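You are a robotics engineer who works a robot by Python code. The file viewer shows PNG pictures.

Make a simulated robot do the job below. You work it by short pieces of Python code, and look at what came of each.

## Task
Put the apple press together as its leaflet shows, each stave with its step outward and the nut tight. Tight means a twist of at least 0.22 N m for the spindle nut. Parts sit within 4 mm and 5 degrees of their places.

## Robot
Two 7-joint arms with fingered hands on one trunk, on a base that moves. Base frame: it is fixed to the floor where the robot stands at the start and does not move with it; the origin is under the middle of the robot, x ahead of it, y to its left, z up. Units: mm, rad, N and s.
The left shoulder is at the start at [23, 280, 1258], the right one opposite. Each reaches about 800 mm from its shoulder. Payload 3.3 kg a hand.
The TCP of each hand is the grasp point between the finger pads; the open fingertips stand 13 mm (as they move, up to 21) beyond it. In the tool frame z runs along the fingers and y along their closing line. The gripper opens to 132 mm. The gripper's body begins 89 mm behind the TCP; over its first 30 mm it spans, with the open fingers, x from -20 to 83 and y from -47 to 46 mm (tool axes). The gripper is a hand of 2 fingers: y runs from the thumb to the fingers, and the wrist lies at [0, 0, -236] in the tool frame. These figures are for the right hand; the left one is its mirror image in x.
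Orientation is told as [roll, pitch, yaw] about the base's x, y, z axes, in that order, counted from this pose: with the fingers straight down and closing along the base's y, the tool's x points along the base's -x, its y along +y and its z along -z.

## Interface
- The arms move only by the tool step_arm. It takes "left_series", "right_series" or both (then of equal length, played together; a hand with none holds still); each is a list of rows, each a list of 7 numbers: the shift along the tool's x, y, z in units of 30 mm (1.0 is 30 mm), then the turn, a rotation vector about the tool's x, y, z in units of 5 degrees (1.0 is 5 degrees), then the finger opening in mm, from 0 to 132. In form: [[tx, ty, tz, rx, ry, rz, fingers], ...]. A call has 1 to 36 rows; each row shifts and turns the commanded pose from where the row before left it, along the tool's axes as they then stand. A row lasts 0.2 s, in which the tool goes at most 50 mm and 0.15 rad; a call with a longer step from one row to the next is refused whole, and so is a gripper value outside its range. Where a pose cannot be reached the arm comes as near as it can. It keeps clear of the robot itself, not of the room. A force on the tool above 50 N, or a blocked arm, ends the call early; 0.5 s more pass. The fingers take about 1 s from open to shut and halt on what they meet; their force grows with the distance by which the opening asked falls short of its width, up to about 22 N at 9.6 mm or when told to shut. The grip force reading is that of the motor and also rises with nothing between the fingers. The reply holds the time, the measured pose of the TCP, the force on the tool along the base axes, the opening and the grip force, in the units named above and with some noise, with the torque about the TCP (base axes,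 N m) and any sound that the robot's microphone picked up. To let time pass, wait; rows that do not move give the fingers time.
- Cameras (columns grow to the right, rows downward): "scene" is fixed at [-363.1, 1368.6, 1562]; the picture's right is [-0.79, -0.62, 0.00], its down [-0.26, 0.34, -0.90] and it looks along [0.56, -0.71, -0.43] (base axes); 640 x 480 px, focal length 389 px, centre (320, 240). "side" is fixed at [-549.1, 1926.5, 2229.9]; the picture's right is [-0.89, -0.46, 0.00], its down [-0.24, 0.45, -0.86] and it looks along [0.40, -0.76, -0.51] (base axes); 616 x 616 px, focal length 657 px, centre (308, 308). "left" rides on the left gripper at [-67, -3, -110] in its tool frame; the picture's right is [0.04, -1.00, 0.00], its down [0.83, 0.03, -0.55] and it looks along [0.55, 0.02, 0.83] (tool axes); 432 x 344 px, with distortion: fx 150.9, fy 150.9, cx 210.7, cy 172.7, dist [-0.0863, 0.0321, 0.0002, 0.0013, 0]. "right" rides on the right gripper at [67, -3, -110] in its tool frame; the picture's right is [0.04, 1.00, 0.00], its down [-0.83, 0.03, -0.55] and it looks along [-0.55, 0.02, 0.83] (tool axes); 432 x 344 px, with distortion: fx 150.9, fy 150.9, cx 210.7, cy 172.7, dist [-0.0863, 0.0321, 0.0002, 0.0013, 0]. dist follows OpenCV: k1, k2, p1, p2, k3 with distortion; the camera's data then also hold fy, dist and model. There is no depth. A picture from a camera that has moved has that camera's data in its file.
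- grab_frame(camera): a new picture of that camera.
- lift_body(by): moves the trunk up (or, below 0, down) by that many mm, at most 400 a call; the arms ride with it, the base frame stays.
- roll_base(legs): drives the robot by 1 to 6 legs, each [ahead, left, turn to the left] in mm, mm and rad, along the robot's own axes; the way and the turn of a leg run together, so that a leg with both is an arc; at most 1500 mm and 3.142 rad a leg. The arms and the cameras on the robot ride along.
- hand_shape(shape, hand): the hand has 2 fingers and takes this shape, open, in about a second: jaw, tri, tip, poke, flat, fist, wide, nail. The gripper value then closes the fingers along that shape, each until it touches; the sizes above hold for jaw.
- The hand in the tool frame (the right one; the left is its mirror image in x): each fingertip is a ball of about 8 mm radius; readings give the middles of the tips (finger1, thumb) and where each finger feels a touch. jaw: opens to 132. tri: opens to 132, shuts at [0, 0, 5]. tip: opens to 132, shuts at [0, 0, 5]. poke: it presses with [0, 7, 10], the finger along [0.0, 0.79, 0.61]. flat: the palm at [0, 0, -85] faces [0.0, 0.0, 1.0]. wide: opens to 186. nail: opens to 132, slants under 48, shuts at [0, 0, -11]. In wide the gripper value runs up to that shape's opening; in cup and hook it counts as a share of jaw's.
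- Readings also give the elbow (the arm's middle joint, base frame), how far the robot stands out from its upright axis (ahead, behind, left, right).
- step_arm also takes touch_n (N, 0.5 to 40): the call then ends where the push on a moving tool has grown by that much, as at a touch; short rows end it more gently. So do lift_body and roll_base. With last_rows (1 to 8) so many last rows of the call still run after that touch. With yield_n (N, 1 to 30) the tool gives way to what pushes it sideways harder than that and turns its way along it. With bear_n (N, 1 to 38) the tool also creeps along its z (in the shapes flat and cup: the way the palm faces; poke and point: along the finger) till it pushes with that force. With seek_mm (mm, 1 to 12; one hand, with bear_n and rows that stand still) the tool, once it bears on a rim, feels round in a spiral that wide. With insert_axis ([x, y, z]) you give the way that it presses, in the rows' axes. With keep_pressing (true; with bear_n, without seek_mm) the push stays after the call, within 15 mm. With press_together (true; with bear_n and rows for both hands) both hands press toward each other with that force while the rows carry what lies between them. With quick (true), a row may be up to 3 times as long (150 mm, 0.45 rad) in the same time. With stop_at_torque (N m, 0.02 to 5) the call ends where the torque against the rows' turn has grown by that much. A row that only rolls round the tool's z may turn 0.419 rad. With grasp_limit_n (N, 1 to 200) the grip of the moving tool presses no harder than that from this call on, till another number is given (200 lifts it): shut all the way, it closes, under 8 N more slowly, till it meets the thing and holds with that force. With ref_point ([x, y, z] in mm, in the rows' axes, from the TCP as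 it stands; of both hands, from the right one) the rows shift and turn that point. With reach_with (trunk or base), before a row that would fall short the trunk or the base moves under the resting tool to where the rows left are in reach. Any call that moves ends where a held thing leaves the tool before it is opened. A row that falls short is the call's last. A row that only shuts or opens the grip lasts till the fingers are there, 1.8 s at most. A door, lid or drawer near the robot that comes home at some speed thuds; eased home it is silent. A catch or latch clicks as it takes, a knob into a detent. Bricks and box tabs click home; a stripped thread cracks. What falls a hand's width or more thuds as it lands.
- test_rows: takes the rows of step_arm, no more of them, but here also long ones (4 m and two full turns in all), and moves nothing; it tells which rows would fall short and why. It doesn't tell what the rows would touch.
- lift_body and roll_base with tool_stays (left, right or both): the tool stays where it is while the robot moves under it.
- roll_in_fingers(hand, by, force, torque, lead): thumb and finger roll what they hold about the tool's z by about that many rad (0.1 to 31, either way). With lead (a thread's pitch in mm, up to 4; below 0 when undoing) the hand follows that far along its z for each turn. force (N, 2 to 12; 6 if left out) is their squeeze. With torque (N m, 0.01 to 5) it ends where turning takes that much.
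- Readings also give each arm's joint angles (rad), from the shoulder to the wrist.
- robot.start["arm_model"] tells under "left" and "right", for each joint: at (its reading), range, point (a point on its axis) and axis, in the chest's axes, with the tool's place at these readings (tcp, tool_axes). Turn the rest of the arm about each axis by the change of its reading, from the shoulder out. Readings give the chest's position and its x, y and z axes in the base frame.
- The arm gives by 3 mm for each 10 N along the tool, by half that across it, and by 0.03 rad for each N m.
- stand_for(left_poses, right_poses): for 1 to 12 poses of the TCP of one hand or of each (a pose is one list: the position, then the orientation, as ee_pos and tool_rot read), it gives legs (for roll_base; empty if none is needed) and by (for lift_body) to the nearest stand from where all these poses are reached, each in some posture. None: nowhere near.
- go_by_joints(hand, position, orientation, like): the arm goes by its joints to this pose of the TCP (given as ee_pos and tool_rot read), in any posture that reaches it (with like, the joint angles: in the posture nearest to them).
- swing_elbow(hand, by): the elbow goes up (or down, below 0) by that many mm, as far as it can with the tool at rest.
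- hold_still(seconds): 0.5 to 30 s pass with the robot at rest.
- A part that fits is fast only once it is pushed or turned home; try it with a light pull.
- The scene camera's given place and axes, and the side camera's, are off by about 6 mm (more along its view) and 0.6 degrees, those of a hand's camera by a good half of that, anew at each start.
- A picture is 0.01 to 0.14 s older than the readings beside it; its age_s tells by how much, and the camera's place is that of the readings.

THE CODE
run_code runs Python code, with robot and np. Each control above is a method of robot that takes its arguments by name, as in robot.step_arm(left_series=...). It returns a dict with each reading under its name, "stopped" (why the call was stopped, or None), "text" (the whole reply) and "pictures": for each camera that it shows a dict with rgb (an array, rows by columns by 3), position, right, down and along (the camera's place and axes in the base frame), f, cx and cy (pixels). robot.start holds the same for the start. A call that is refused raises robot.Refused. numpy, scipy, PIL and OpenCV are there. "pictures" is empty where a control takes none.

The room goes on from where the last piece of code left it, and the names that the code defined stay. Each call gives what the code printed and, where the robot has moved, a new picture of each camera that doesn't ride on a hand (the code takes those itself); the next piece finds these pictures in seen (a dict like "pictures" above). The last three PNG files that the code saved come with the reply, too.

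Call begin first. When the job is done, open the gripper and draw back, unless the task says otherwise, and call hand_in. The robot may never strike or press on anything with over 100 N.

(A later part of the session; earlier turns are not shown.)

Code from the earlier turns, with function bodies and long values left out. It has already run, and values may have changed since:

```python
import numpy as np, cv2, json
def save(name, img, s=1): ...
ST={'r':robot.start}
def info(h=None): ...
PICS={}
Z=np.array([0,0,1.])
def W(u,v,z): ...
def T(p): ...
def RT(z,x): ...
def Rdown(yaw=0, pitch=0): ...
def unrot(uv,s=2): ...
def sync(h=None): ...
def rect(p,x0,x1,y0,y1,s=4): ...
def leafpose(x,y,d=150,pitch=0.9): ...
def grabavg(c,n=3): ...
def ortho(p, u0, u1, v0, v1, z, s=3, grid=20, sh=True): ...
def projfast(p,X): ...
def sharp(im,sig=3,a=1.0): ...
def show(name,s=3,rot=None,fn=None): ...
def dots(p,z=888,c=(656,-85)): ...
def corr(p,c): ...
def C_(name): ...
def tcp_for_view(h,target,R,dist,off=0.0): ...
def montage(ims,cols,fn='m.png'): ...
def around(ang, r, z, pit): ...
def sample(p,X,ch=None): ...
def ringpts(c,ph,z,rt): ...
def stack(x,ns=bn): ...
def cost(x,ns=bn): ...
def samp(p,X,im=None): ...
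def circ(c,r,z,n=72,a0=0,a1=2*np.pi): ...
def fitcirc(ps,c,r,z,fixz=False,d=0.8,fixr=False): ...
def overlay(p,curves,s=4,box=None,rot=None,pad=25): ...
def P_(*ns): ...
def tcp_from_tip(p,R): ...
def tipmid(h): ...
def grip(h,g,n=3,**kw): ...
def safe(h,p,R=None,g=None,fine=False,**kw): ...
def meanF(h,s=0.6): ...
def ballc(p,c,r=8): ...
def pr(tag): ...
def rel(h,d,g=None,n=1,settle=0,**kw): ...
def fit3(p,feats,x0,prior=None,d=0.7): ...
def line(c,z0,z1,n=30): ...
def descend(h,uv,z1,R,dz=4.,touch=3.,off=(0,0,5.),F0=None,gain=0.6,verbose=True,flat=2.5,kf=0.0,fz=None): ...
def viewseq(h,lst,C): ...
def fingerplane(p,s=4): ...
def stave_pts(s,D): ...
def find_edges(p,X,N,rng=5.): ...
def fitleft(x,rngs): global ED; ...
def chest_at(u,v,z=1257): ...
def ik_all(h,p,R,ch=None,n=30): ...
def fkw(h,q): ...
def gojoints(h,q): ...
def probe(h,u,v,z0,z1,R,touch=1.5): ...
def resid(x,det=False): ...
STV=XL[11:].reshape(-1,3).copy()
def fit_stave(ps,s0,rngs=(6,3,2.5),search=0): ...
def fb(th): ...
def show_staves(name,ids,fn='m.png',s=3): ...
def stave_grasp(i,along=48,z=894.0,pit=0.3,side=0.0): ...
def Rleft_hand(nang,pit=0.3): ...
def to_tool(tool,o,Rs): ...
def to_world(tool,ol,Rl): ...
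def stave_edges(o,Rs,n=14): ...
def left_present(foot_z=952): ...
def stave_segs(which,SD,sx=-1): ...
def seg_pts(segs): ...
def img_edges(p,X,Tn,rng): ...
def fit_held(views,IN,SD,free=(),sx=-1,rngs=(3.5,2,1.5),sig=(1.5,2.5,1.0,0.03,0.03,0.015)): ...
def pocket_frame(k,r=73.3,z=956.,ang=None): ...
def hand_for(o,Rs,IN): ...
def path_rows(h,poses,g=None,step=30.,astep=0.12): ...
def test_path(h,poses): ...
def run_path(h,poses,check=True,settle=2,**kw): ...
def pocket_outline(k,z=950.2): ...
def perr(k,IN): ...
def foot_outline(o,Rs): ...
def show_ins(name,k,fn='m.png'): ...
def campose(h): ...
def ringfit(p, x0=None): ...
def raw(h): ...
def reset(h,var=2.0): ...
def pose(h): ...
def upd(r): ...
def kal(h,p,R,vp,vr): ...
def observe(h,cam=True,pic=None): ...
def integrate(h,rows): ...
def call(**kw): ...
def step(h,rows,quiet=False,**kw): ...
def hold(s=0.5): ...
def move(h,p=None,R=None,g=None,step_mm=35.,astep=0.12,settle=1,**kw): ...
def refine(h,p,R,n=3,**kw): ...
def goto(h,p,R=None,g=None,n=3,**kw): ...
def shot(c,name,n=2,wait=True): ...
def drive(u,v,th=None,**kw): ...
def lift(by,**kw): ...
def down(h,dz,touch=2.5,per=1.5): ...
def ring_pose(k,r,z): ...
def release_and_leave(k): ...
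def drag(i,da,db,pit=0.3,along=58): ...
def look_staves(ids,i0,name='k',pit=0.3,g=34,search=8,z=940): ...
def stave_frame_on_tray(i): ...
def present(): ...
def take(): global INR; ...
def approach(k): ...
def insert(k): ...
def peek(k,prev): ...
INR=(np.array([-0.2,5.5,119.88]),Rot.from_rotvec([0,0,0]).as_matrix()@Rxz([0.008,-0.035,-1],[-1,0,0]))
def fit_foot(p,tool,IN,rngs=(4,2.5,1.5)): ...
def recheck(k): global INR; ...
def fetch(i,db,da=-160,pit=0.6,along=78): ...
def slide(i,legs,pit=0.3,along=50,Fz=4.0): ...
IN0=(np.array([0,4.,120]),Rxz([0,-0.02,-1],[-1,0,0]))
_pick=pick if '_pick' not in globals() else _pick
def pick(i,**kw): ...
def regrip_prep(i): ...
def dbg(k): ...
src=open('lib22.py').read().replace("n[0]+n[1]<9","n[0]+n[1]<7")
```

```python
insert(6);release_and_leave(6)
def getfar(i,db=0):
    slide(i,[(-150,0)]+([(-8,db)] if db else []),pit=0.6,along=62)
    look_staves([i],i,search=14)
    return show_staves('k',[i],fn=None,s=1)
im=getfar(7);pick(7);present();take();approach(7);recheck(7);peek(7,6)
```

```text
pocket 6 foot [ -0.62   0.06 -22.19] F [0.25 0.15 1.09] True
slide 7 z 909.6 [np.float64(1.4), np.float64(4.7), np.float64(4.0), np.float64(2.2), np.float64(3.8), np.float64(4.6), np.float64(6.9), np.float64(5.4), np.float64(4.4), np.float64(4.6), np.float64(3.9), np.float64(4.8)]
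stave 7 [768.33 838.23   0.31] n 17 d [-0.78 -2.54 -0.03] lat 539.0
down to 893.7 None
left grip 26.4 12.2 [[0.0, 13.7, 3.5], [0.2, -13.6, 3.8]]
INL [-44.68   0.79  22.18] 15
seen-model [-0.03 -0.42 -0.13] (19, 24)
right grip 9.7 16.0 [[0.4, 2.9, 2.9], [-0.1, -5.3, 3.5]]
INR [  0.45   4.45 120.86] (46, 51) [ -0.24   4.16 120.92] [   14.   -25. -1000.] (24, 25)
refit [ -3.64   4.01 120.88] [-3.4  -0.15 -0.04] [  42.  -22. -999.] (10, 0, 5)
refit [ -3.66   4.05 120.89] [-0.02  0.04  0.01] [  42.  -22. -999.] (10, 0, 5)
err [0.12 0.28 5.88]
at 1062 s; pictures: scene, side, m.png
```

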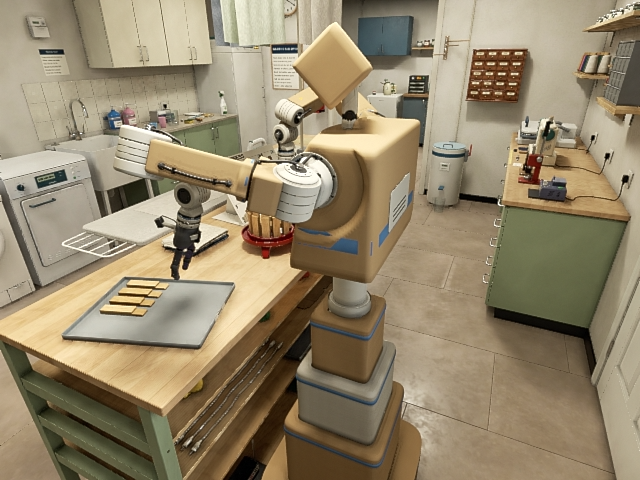

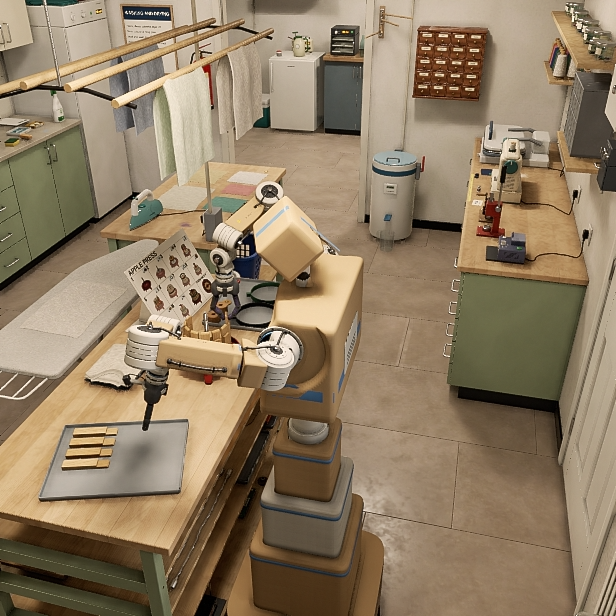

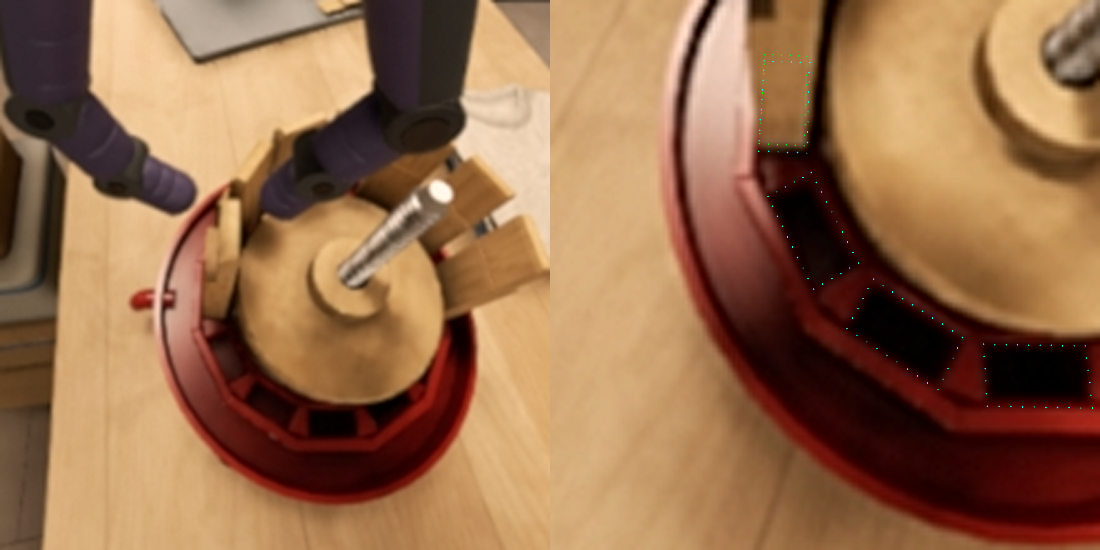

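```python
insert(7);release_and_leave(7)
k=11;ks=[(4.2,150,985)]+[(kk,125,980) for kk in np.arange(5,9.1,1.)]+[(10,108,972),(10.5,104,970),(11,100,968),(k,80,965),(k,73.3,928)]
print(test_path('right',[hand_for(*pocket_frame(*a),IN0) for a in ks])[:330].split('\n')[0])
im=getfar(8);pick(8);present();take();approach(8);recheck(8);peek(8,7)
```

```text
pocket 7 foot [ -0.46  -2.07 -22.85] F [-0.1  -0.39  1.77] True
right hand would fall short: row 29 (row 29: joint 3, 7 at its end (1 is at the shoulder); short by 13.0 mm and 0.122 rad; another posture of the arm reaches the last pose; with reach_with the robot looks for a place from which the rows are in reach)
slide 8 z 910.1 [np.float64(2.4), np.float64(4.4), np.float64(4.1), np.float64(3.6), np.float64(4.9), np.float64(5.4), np.float64(6.6), np.float64(5.0), np.float64(4.5), np.float64(4.5), np.float64(5.7), np.float64(4.9)]
stave 8 [798.74 795.64   0.29] n 20 d [18.49  0.95 -0.04] lat 488.8
down to 894.1 None
left grip 26.4 12.0 [[-0.4, 12.9, 4.3], [0.4, -15.2, 3.8]]
INL [-44.81  -0.09  21.83] 18
seen-model [-0.83 -0.28 -0.14] (19, 24)
right grip 9.7 15.9 [[-0.2, 3.2, 3.2], [-0.7, -4.9, 2.7]]
INR [  1.17   6.21 120.75] (55, 57) [  0.84   6.32 120.8 ] [   4.  -43. -999.] (29, 29)
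refit [  0.11   6.17 120.85] [-0.73 -0.15  0.04] [   6.  -39. -999.] (10, 6, 5)
refit [  0.01   6.04 120.87] [-0.09 -0.13  0.02] [   7.  -38. -999.] (10, 6, 5)
err [-0.13 -0.21  5.83]
at 1155 s; pictures: scene, side, m.png
```

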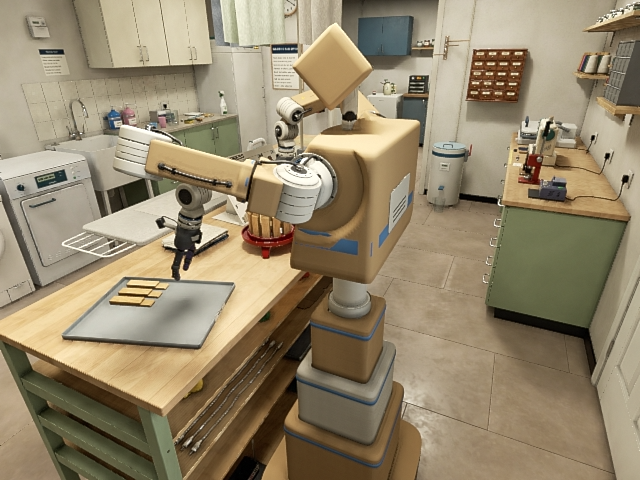

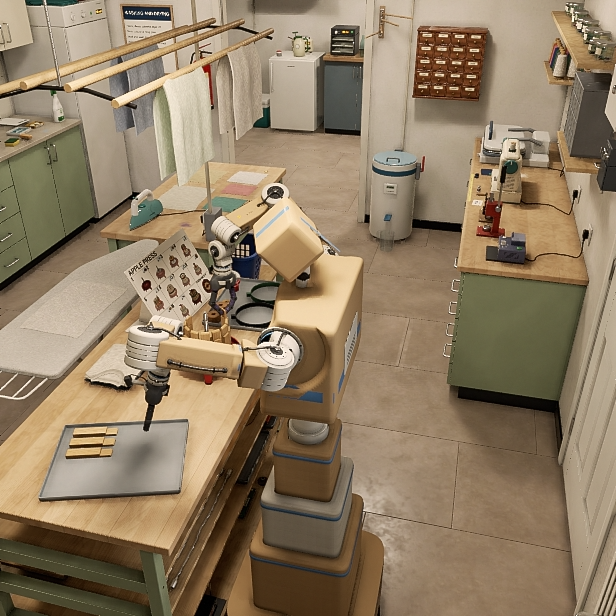

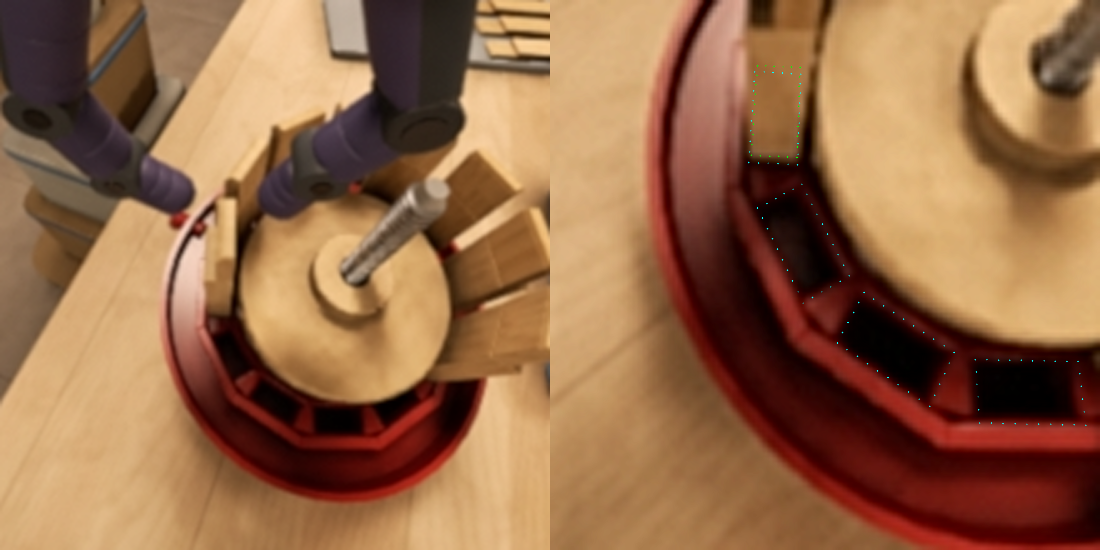

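```python
insert(8);release_and_leave(8)
def getfar(i,db=0,pit=0.6,along=60):
    slide(i,[(-155,0)]+([(-8,db)] if db else []),pit=pit,along=along)
    STV[i,:2]+=fb(0.335)[0]*8
    look_staves([i],i,search=20)
    return show_staves('k',[i],fn=None,s=1)
im=getfar(9);pick(9);present();take();approach(9);recheck(9);peek(9,8)
```

```text
pocket 8 foot [ -0.24   0.73 -21.41] F [0.11 0.24 1.27] True
slide 9 z 907.1 [np.float64(3.6), np.float64(5.4), np.float64(5.0), np.float64(6.2), np.float64(4.9), np.float64(5.9), np.float64(5.3), np.float64(4.2), np.float64(4.7), np.float64(4.8), np.float64(5.2)]
stave 9 [800.53 751.2    0.29] n 18 d [ 2.55 -0.95 -0.04] lat 446.2
down to 894.3 None
left grip 26.8 11.4 [[-0.3, 13.8, 4.3], [0.2, -14.1, 3.9]]
INL [-44.23   0.63  21.6 ] 15
seen-model [-1.81 -1.25 -0.02] (16, 26)
right grip 13.2 15.9 [[0.0, 2.4, 2.7], [0.2, -5.7, 2.1]]
Traceback (most recent call last):
  File "code86", line 8, in <module>
    im=getfar(9);pick(9);present();take();approach(9);recheck(9);peek(9,8)
                                   ~~~~^^
RuntimeError: bad right grip
at 1224 s; pictures: scene, side
```

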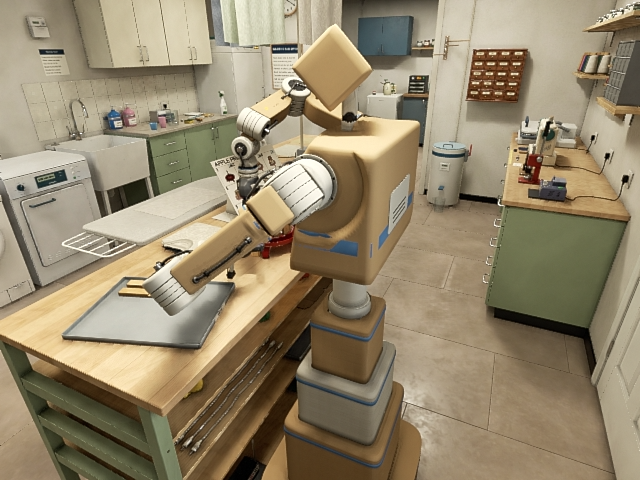

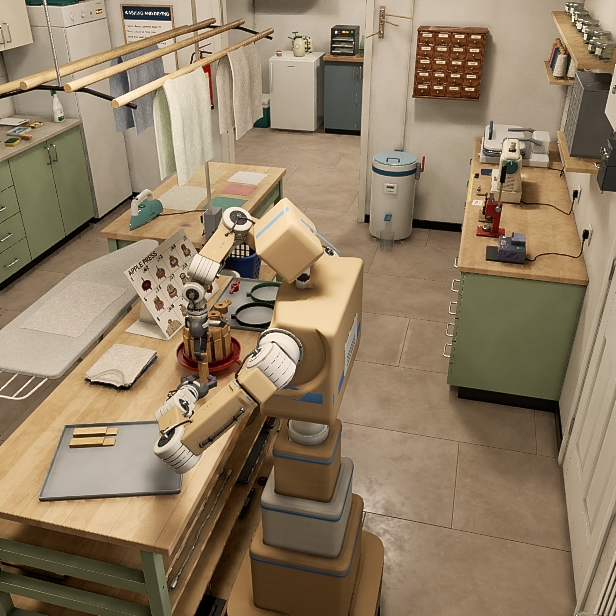

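```python
s21=open('lib21.py').read()
a=s21.index('def take():');b_=s21.index('def approach(k):');tk=s21[a:b_]
tk=tk.replace("4<r['right_width']<13","4<r['right_width']<15").replace("    INR=to_tool(pose('right'),*to_world(pose('left'),*INL))\n","    take2()\ndef take2():\n    global INR\n    INR=to_tool(pose('right'),*to_world(pose('left'),*INL))\n")
open('lib26.py','w').write(tk);exec(tk)
take2();approach(9);recheck(9);peek(9,8)
```

```text
INR [  1.07   4.24 120.03] (53, 58) [  1.2    4.33 120.06] [    0.   -30. -1000.] (30, 30)
refit [  0.74   2.15 120.13] [-0.45 -2.17  0.07] [    1.   -12. -1000.] (8, 10, 5)
refit [  0.78   2.08 120.14] [ 0.04 -0.07  0.  ] [    0.   -12. -1000.] (10, 10, 5)
err [-0.03 -0.2   5.64]
at 1249 s; pictures: scene, side, m.png
```

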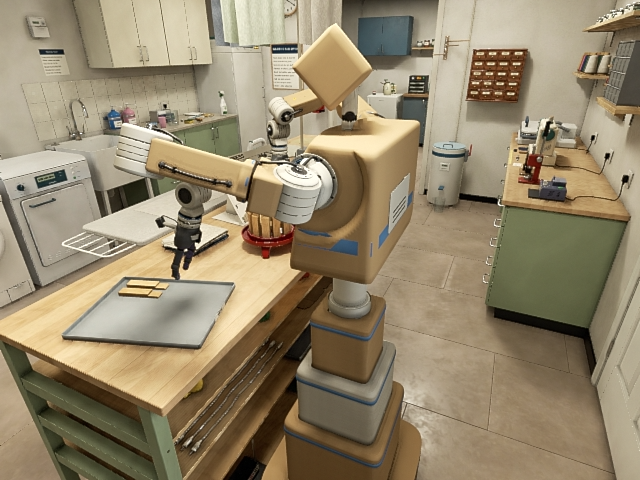

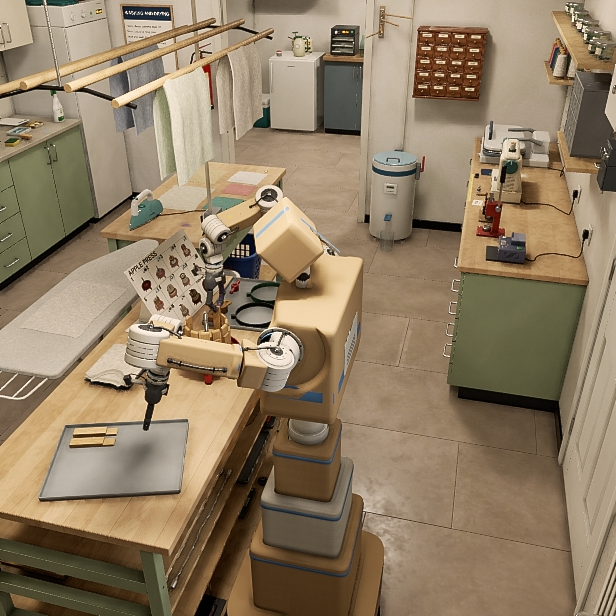

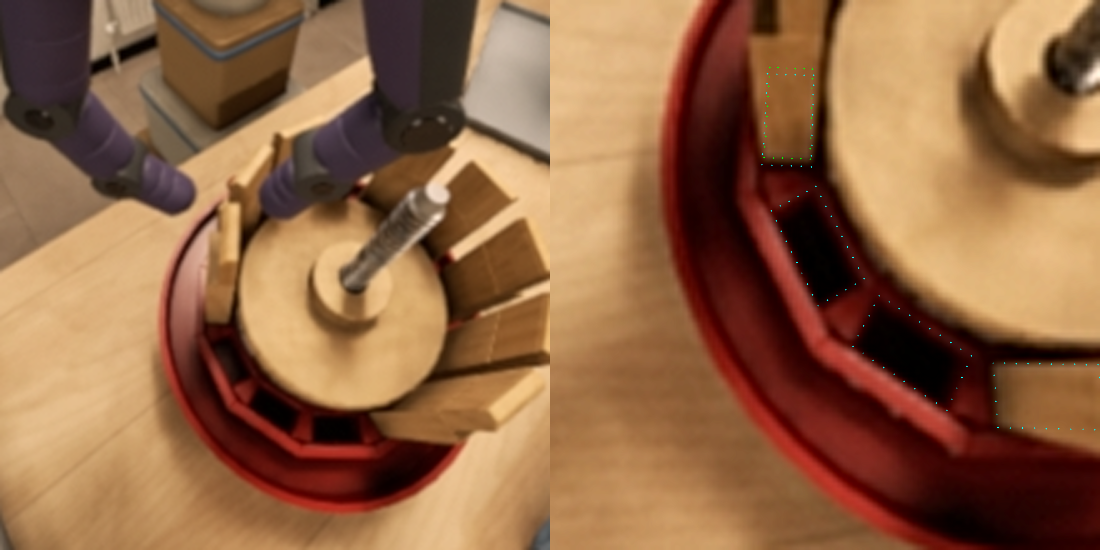

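```python
insert(9);release_and_leave(9)
im=getfar(10,db=15);pick(10);present();take();approach(10);recheck(10);peek(10,9);info('right')
```

```text
pocket 9 foot [ -0.28  -0.17 -20.12] F [-0.7   0.03  0.36] True
slide 10 z 908.8 [np.float64(1.2), np.float64(1.6), np.float64(3.9), np.float64(5.4), np.float64(5.8), np.float64(4.7), np.float64(3.0), np.float64(6.1), np.float64(4.1), np.float64(2.6), np.float64(4.5), np.float64(2.7), np.float64(4.6), np.float64(4.4)]
stave 10 [809.98 717.65   0.26] n 19 d [ 9.21 -2.05 -0.07] lat 411.5
down to 895.4 None
left grip 24.3 12.2 [[-0.2, 14.5, 4.6], [-0.2, -13.6, 4.0]]
INL [-44.11   0.63  22.76] 15
seen-model [-1.61 -0.95 -0.13] (21, 24)
right grip 9.2 15.6 [[0.3, 3.1, 3.9], [0.4, -5.5, 2.9]]
INR [  1.42   5.97 119.74] (56, 58) [  1.17   6.08 119.81] [   5.  -41. -999.] (30, 30)
refit [  0.06   4.79 119.87] [-1.11 -1.29  0.06] [  14.  -30. -999.] (10, 10, 5)
refit [  0.04   4.73 119.87] [-0.02 -0.06 -0.  ] [  14.  -31. -999.] (10, 10, 5)
err [ 0.02 -0.08  5.99]
right pos [677.5, 345.2, 1077.8] rot [-0.032, 0.009, -2.589] F [-0.2, 1.0, -0.3] M [0.0, 0.01, 0.01] w 9.4 gf 16.4 q [2.122, 0.567, -2.288, 1.51, -1.166, 0.492, -2.571]
t 1350.7 base [162.9, 554.9, 0.243] chest [171.2, 557.1, 1311.9] stopped None
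at 1351 s; pictures: scene, side, m.png
```

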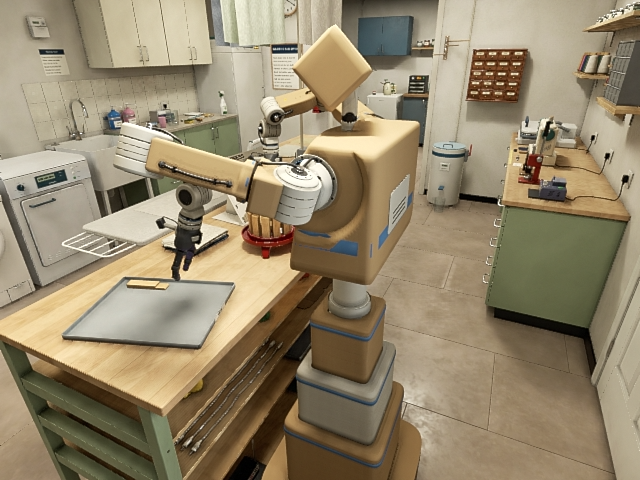

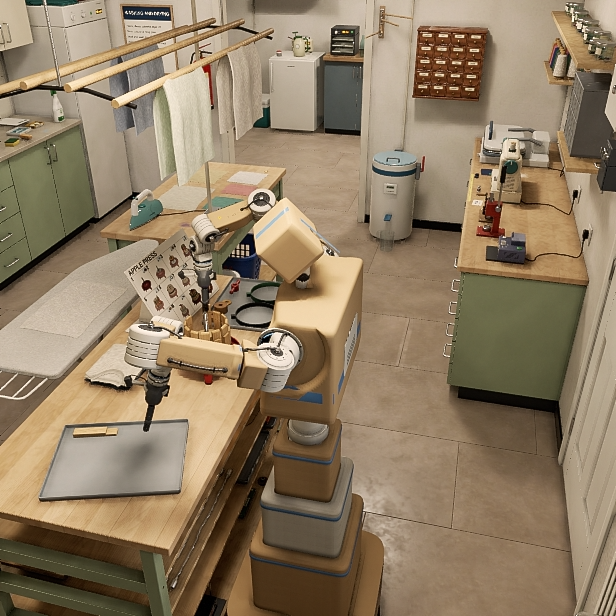

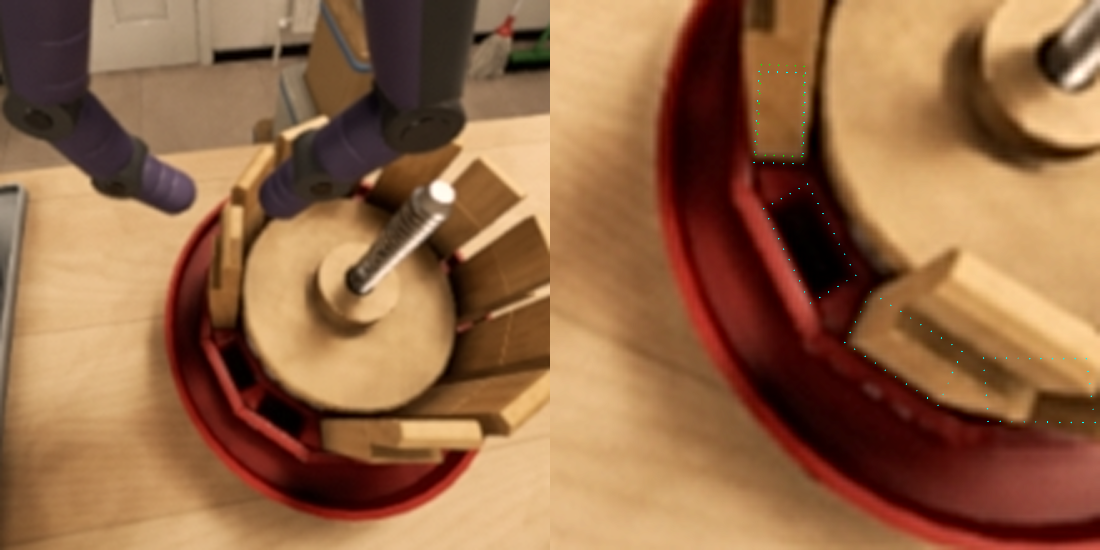

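```python
insert(10);release_and_leave(10)
tk=open('lib26.py').read().replace("RR=Rdown(NA-np.pi/2)","RR=Rdown(NA+np.pi/2)").replace("SD,sig=","SD,sx=1,sig=").replace("fit_held(vs,INR,SD,","fit_held(vs,INR,SD,sx=1,").replace("def take():","def take_f():").replace("take2()","take2_f()")
exec(tk)
exec(open('lib22.py').read().replace("stave_segs('right',SD)","stave_segs('right',SD,1)"))
im=getfar(11,db=40,pit=0.7,along=64);pick(11);present()
safe('right',W(640,400,1130),Rdown(1.6))
take_f();info('right');dbg(11)
```

```text
pocket 10 foot [ -0.52   0.24 -19.38] F [ 0.22 -0.17 -0.85] True
Traceback (most recent call last):
  File "code89", line 2, in <module>
    insert(10);release_and_leave(10)
    ~~~~~~^^^^
RuntimeError: not seated
at 1357 s; pictures: scene, side
```

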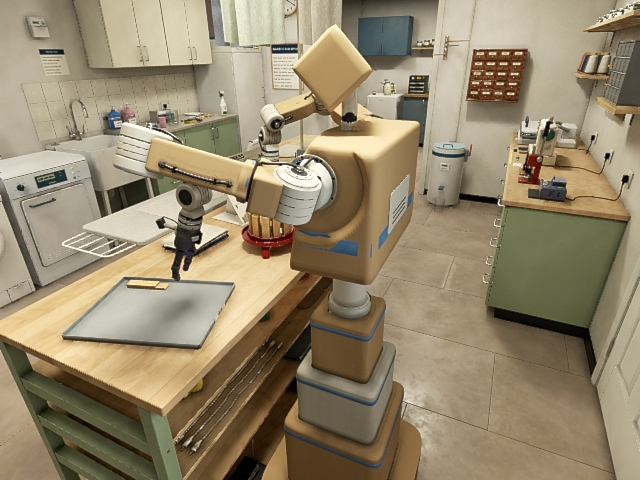

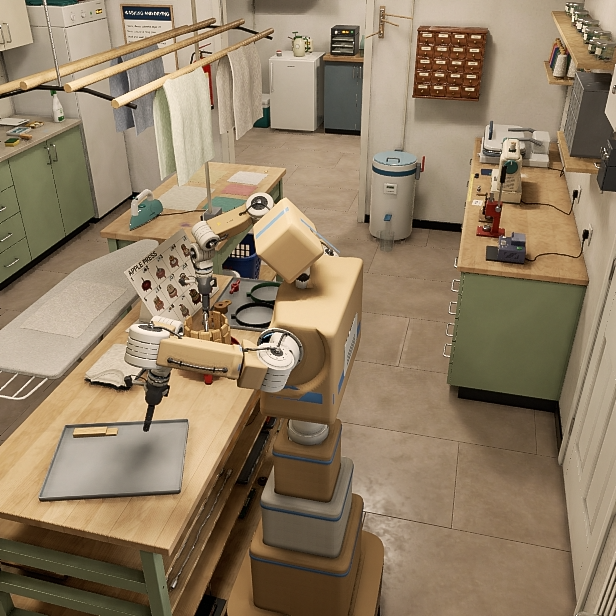

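```python
F0=meanF('right')
for i in range(5):
    r=rel('right',(0,0,-0.8),settle=3);observe('right');F=T(r['right_mean force'])-F0;print(perr(10,INR)[0],F)
    if F[2]>4:break
```

```text
[ -0.24   0.19 -19.4 ] [0.16 0.18 0.96]
[ -0.41  -0.01 -19.99] [0.01 0.42 3.37]
[ -0.41  -0.1  -20.66] [-0.01  0.68  5.77]
at 1360 s; pictures: scene, side
```

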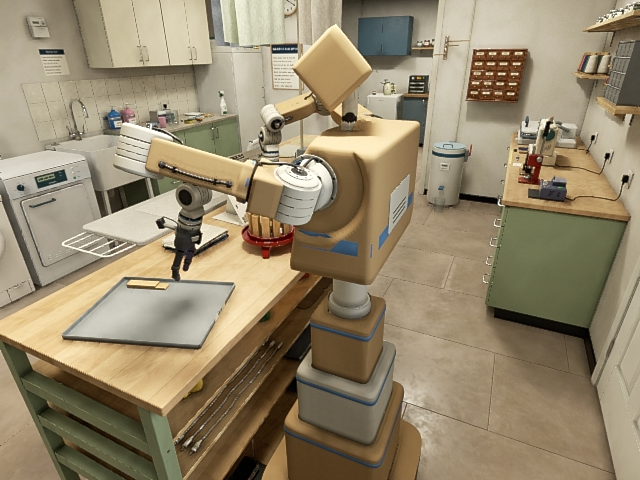

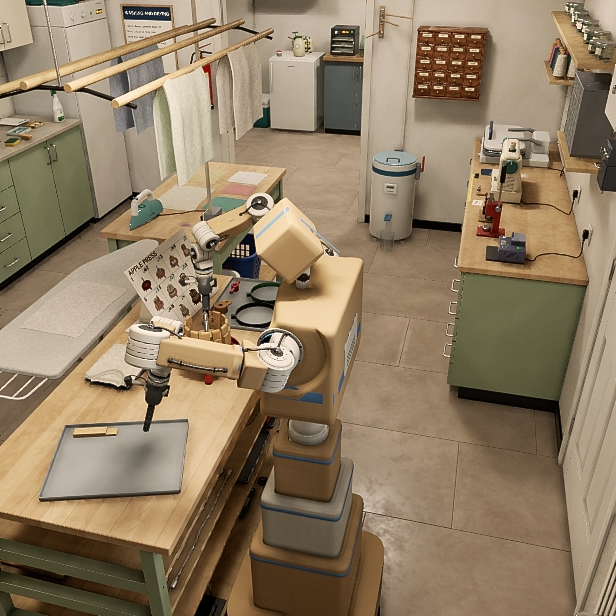

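```python
rel('right',(0,0,1.2),settle=1);release_and_leave(10)
tk=open('lib26.py').read().replace("RR=Rdown(NA-np.pi/2)","RR=Rdown(NA+np.pi/2)").replace("SD,sig=","SD,sx=1,sig=").replace("fit_held(vs,INR,SD,","fit_held(vs,INR,SD,sx=1,").replace("def take():","def take_f():").replace("take2()","take2_f()")
exec(tk)
exec(open('lib22.py').read().replace("stave_segs('right',SD)","stave_segs('right',SD,1)"))
im=getfar(11,db=40,pit=0.7,along=64);pick(11);present()
safe('right',W(640,400,1130),Rdown(1.6))
take_f();info('right')
montage([overlay(C_('h4'),[foot_outline(*to_world(PICS['h4']['tool'],*INR))],5,box=[170,70,260,190]),cv2.resize(PICS['after10']['rgb'][::-1,::-1][100:340,130:400],None,fx=2.5,fy=2.5,interpolation=cv2.INTER_CUBIC)],2)
```

```text
STOPPED: stopped in row 2 (left hand): the held thing left the tool; the commanded pose is now the measured one
Traceback (most recent call last):
  File "code91", line 6, in <module>
    im=getfar(11,db=40,pit=0.7,along=64);pick(11);present()
  File "code86", line 4, in getfar
    slide(i,[(-155,0)]+([(-8,db)] if db else []),pit=pit,along=along)
    ~~~~~^^^^^^^^^^^^^^^^^^^^^^^^^^^^^^^^^^^^^^^^^^^^^^^^^^^^^^^^^^^^
RuntimeError: stopped in row 2 (left hand): the held thing left the tool; the commanded pose is now the measured one
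at 1402 s; pictures: scene, side
```

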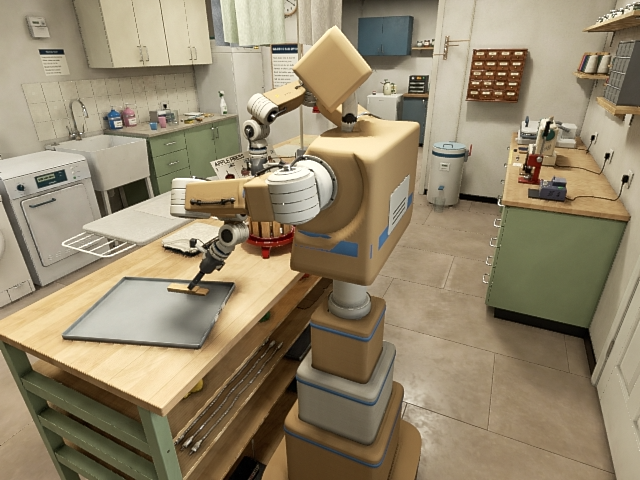

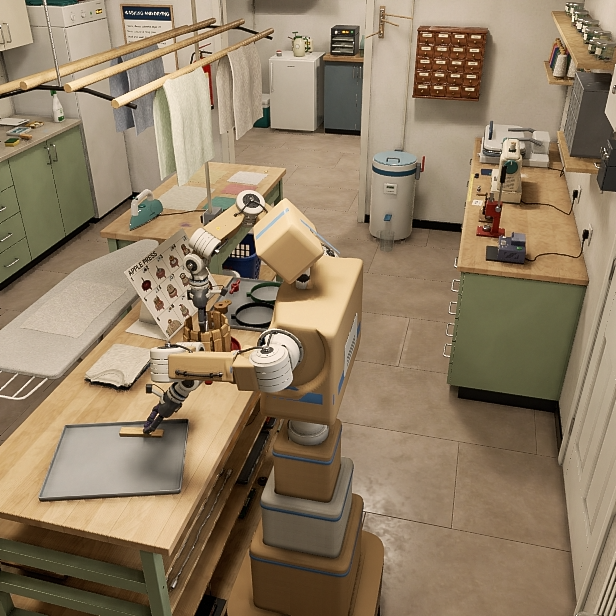

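```python
hold();print(T(tipmid('left')),ST['r'].get('left_touch'),ST['r']['left_mean force'])
c=T(tipmid('left'));f,b=fb(0.335)
rel('left',(0,0,8),n=3);rel('left',(0,0,28),n=2,settle=1)
STV[11,:2]=c[:2]+f*72
look_staves([11],11,search=20);show_staves('k',[11],s=2)
```

```text
[754.81 654.35 906.38] [None, [4.5, -12.8, 14.0]] [-0.17, 0.28, 1.98]
stave 11 [832.44 672.55   0.22] n 20 d [ 9.63 -5.47 -0.11] lat 361.5
at 1408 s; pictures: scene, side, m.png
```

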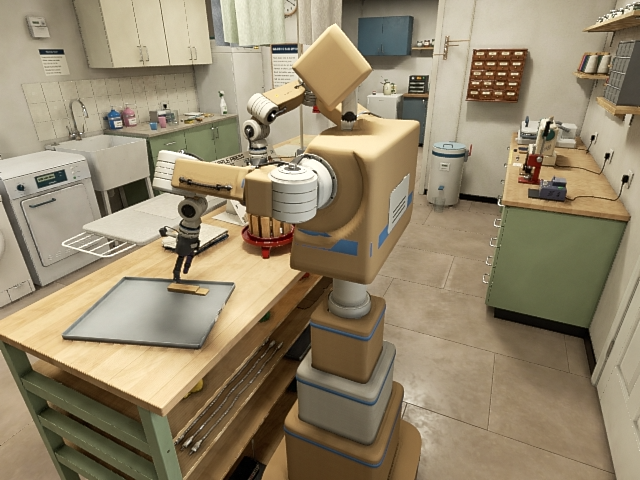

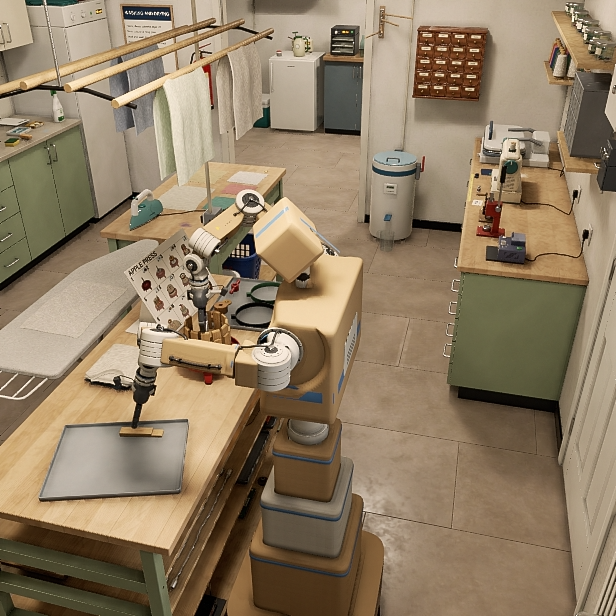

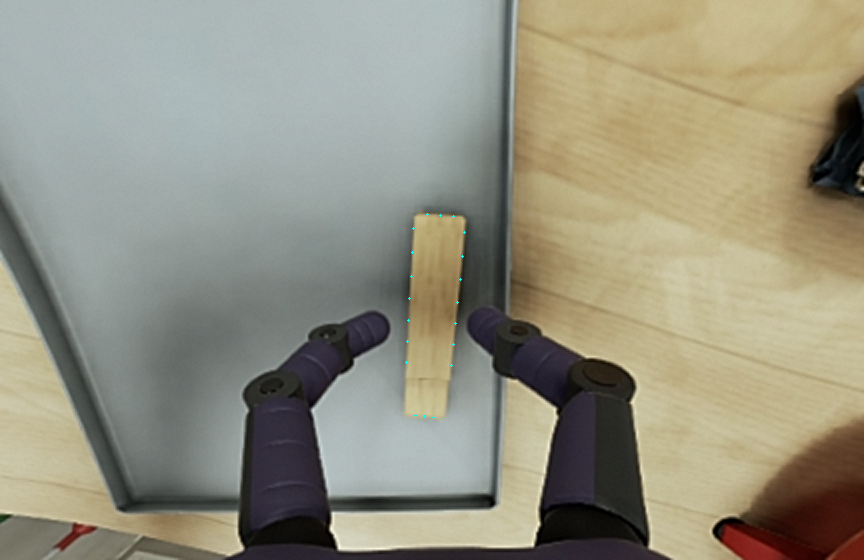

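```python
slide(11,[(-20,25)],along=55);look_staves([11],11,search=14);pick(11);present()
safe('right',W(640,400,1130),Rdown(1.6))
take_f();info('right')
montage([overlay(C_('h4'),[foot_outline(*to_world(PICS['h4']['tool'],*INR))],5,box=[170,70,260,190]),cv2.resize(PICS['after10']['rgb'][::-1,::-1][100:340,130:400],None,fx=2.5,fy=2.5,interpolation=cv2.INTER_CUBIC)],2)
```

```text
slide 11 z 907.8 [np.float64(0.6), np.float64(3.7), np.float64(2.8), np.float64(4.3)]
stave 11 [816.09 676.98   0.24] n 17 d [ 10.76 -12.61   0.01] lat 371.0
down to 894.4 None
left grip 27.0 11.6 [[0.3, 13.2, 4.2], [0.4, -15.3, 3.7]]
INL [-44.09  -0.24  21.83] 15
seen-model [ 0.69  1.56 -0.18] (15, 25)
right grip 11.1 15.3 [[-0.3, 2.0, 3.2], [0.3, -6.0, 2.7]]
INR [ -1.41  -3.41 119.82] (55, 58) [ -1.7   -3.47 119.83] [    5.   -20. -1000.] (30, 30)
right pos [512.5, 601.2, 1074.6] rot [0.002, 0.003, -2.799] F [0.2, 0.1, -0.5] M [0.02, -0.02, -0.01] w 11.1 gf 16.0 q [2.267, -0.159, -2.203, 1.721, -0.738, 0.565, -1.339]
t 1463.3 base [162.9, 554.9, 0.243] chest [171.6, 557.7, 1311.9] stopped None
at 1463 s; pictures: scene, side, m.png
```

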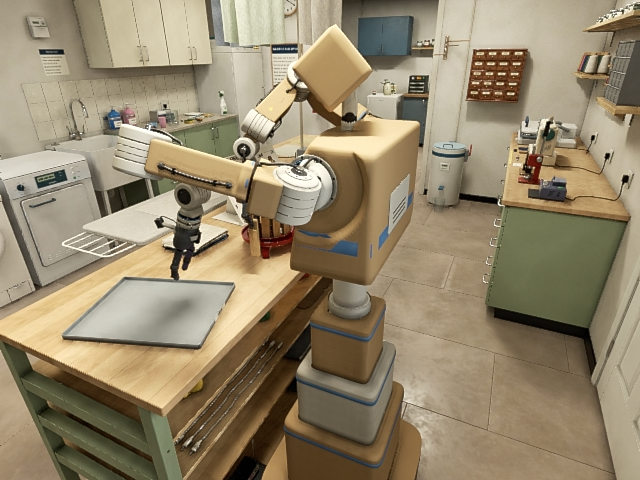

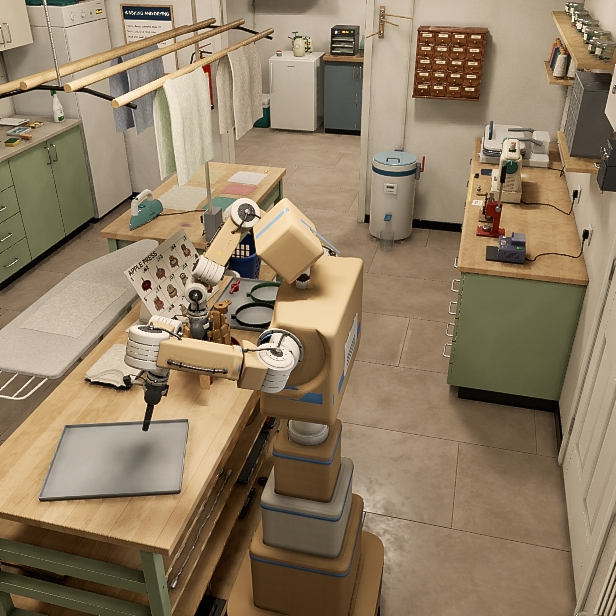

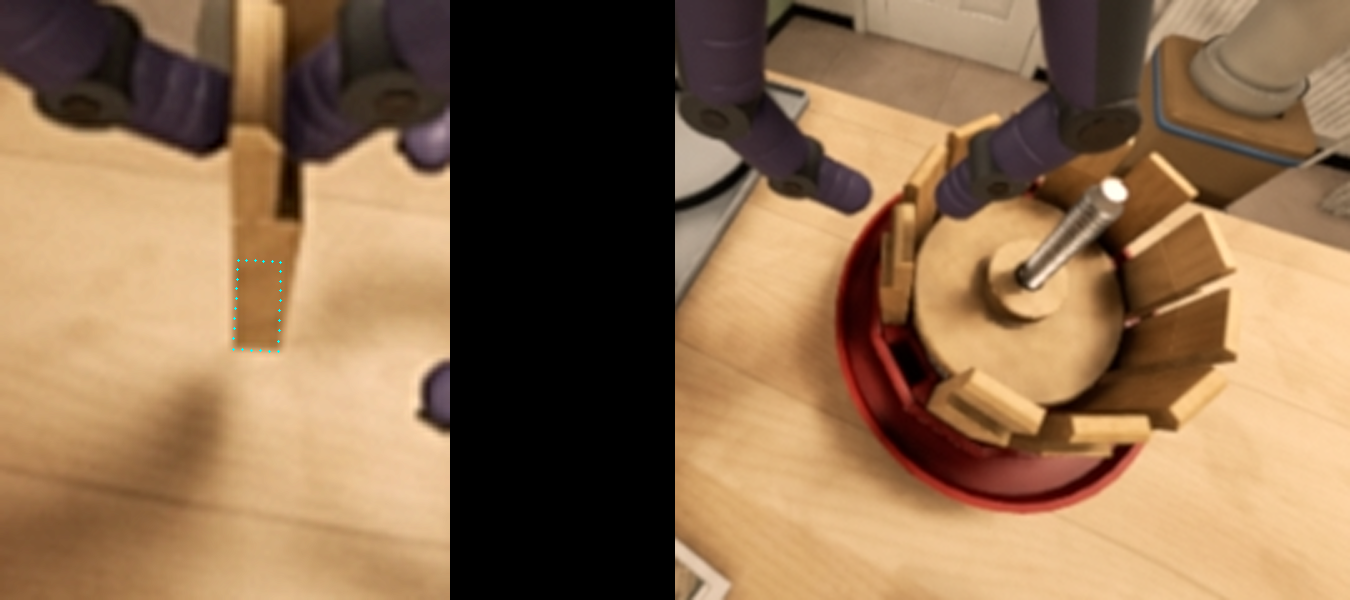

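```python
Rs11=pocket_frame(11)[1]
def at(k,r,z): return hand_for(pocket_frame(k,r,z)[0],Rs11,INR)
path=[at(4.2,180,975)]+[at(kk,135,975) for kk in (5,6,7,8,9)]+[at(10,122,972),at(10.6,110,968),at(11,102,965)]
print(test_path('right',path+[at(11,73.3,956),at(11,73.3,928)])[:300])
run_path('right',path[:1],settle=0);run_path('right',path[1:],step=14,astep=0.09,settle=3)
refine('right',*path[-1],n=2);shot('right','i3',wait=False)
I,n=fit_foot(C_('i3'),PICS['i3']['tool'],INR);print(I[0],I[0]-INR[0],np.round(I[1][:,2]*1000),n);INR=I
dbg(11)
```

```text
every row is in reach
right fingertips at the last pose, as now bent (base frame): [[695.0, 377.0, 1045.0], [712.0, 368.0, 1045.0]]
[ -1.85  -0.84 119.88] [-0.15  2.62  0.06] [   5.  -43. -999.] (10, 5, 5)
at 1478 s; pictures: scene, side, m.png
```

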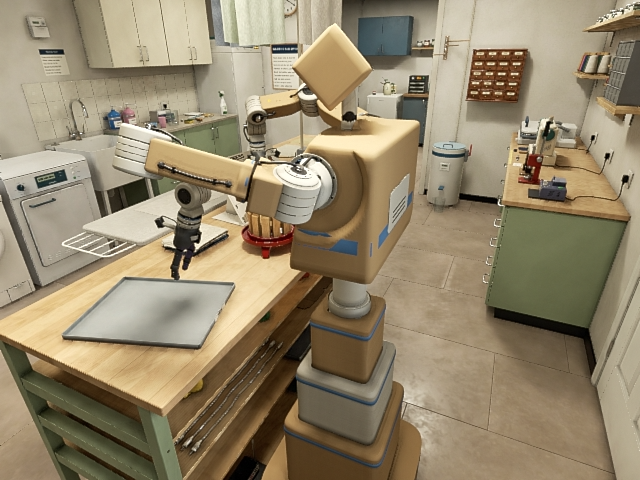

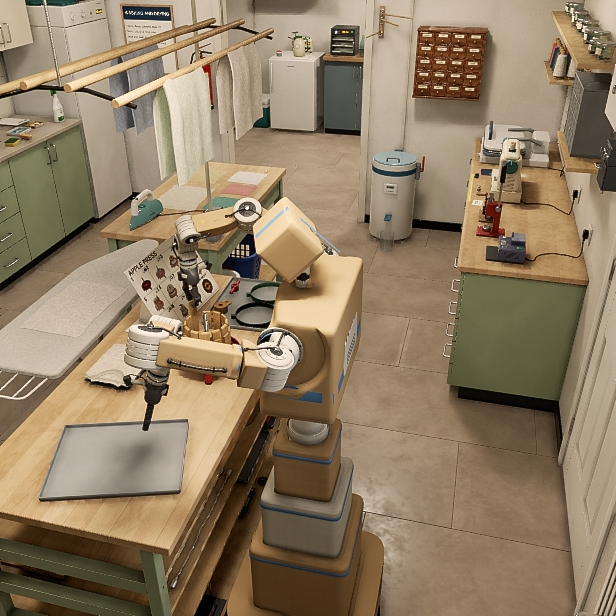

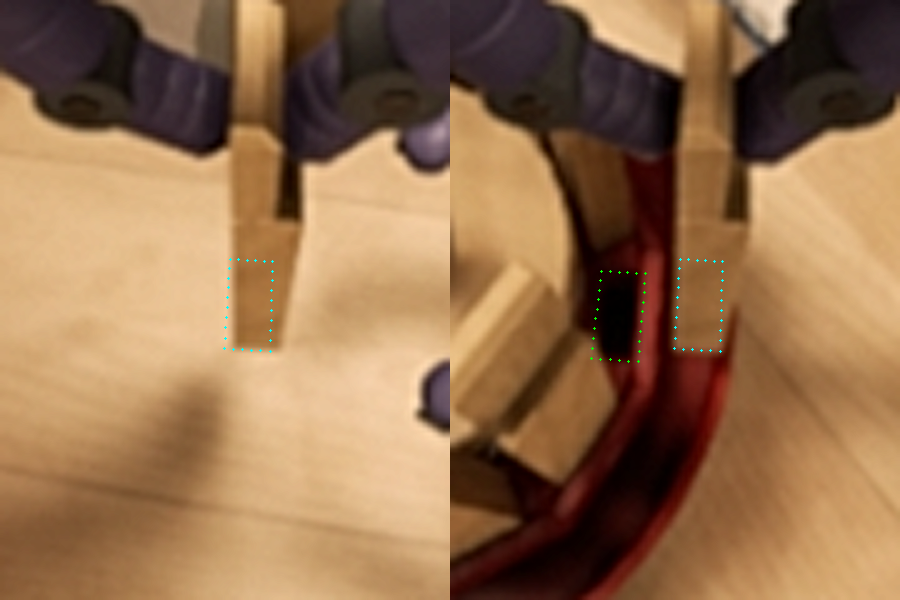

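```python
refine('right',*at(11,102,965),n=2);shot('right','i3',wait=False)
I,n=fit_foot(C_('i3'),PICS['i3']['tool'],INR);print(I[0],I[0]-INR[0],np.round(I[1][:,2]*1000),n);INR=I
safe('right',*at(11,76,962),step_mm=4,settle=2)
goto('right',*at(11,73.3,956),n=5,step_mm=4);shot('right','i3',wait=False)
I,n=fit_foot(C_('i3'),PICS['i3']['tool'],INR,rngs=(2.5,1.5));print(I[0],I[0]-INR[0],np.round(I[1][:,2]*1000),n,perr(11,INR)[0],meanF('right'))
save('m.png',overlay(C_('i3'),[foot_outline(*to_world(PICS['i3']['tool'],*INR)),pocket_outline(11)],7,box=[160,70,270,190]))
```

```text
[ -1.66  -0.98 119.89] [ 0.19 -0.14  0.  ] [   4.  -41. -999.] (10, 0, 5)
[ -1.73  -1.08 119.89] [-0.07 -0.1   0.  ] [   3.  -40. -999.] (2, 9, 1) [-0.23  0.15  5.97] [ 0.21  0.01 -0.53]
at 1487 s; pictures: scene, side, m.png
```

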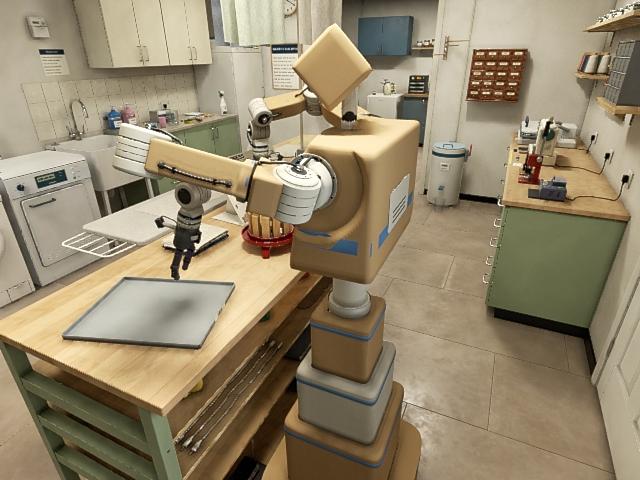

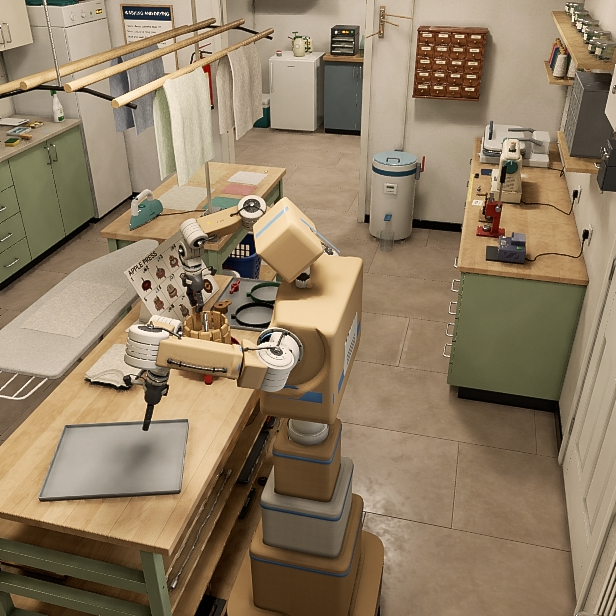

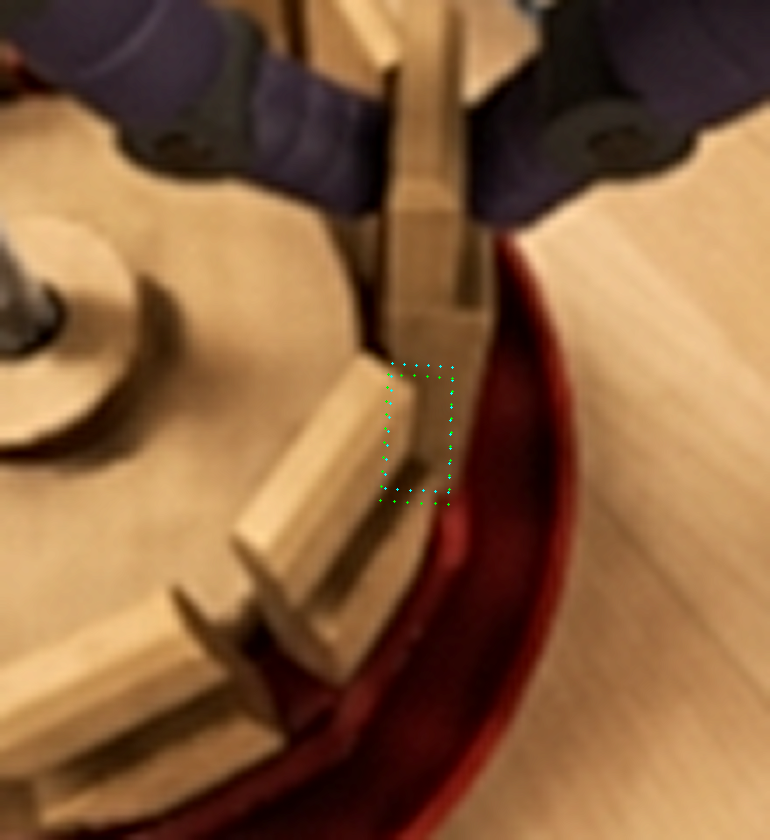

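```python
F0=meanF('right');r=down('right',34);hold();observe('right');e=perr(11,INR);print(e[0],meanF('right')-F0,bool(r['stopped']))
assert -25.5<e[0][2]<-18.5
step('right',[[0,0,0,0,0,0,g] for g in (6,10,14,18,22,22)])
p,R=pose('right');move('right',p+Z*20,R,step_mm=4,settle=0);move('right',p+Z*45,R,step_mm=10,settle=1)
safe('right',W(730,160,1130),Rdown(0.6))
safe('right',W(660,200,1140),Rdown(0),g=132)
safe('right',W(730,260,1140),Rdown(0),settle=3);refine('right',W(730,260,1140),Rdown(0),n=2);shot('right','v1')
safe('right',W(600,260,1140),Rdown(0,0.2))
safe('right',W(595,260,1085),Rdown(0,0.55),settle=3);refine('right',W(595,260,1085),Rdown(0,0.55),n=2);shot('right','v2')
def tops(z=1059.5):
    o=[]
    for k in range(12):
        po,Rp=pocket_frame(k,z=z);o.append(po+np.array([(x,-7,0) for x in np.linspace(-13,13,8)])@Rp.T)
    return np.vstack(o)
montage([overlay(C_('v1'),[tops()],4,pad=30),overlay(C_('v2'),[tops()],4,pad=45)],2)
```

```text
[ -0.5   -0.11 -21.21] [-0.52 -0.26  0.53] True
Traceback (most recent call last):
  File "code96", line 10, in <module>
    safe('right',W(595,260,1085),Rdown(0,0.55),settle=3);refine('right',W(595,260,1085),Rdown(0,0.55),n=2);shot('right','v2')
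    ~~~~^^^^^^^^^^^^^^^^^^^^^^^^^^^^^^^^^^^^^^^^^^^^^^^^
RuntimeError: right hand would fall short: row 1, 2, 3 (row 1: joint 4 at its end (1 is at the shoulder); short by 8.0 mm and 0.052 rad; the last pose is in reach with the trunk moved by 150.0 mm; with reach_with the robot looks for a place from which the rows are in reach)
right fingertips at the last pose, as now bent (base frame): [[514.0, 456.0, 1080.0], [546.0, 310.0, 1080.0]]
at 1505 s; pictures: scene, side
```

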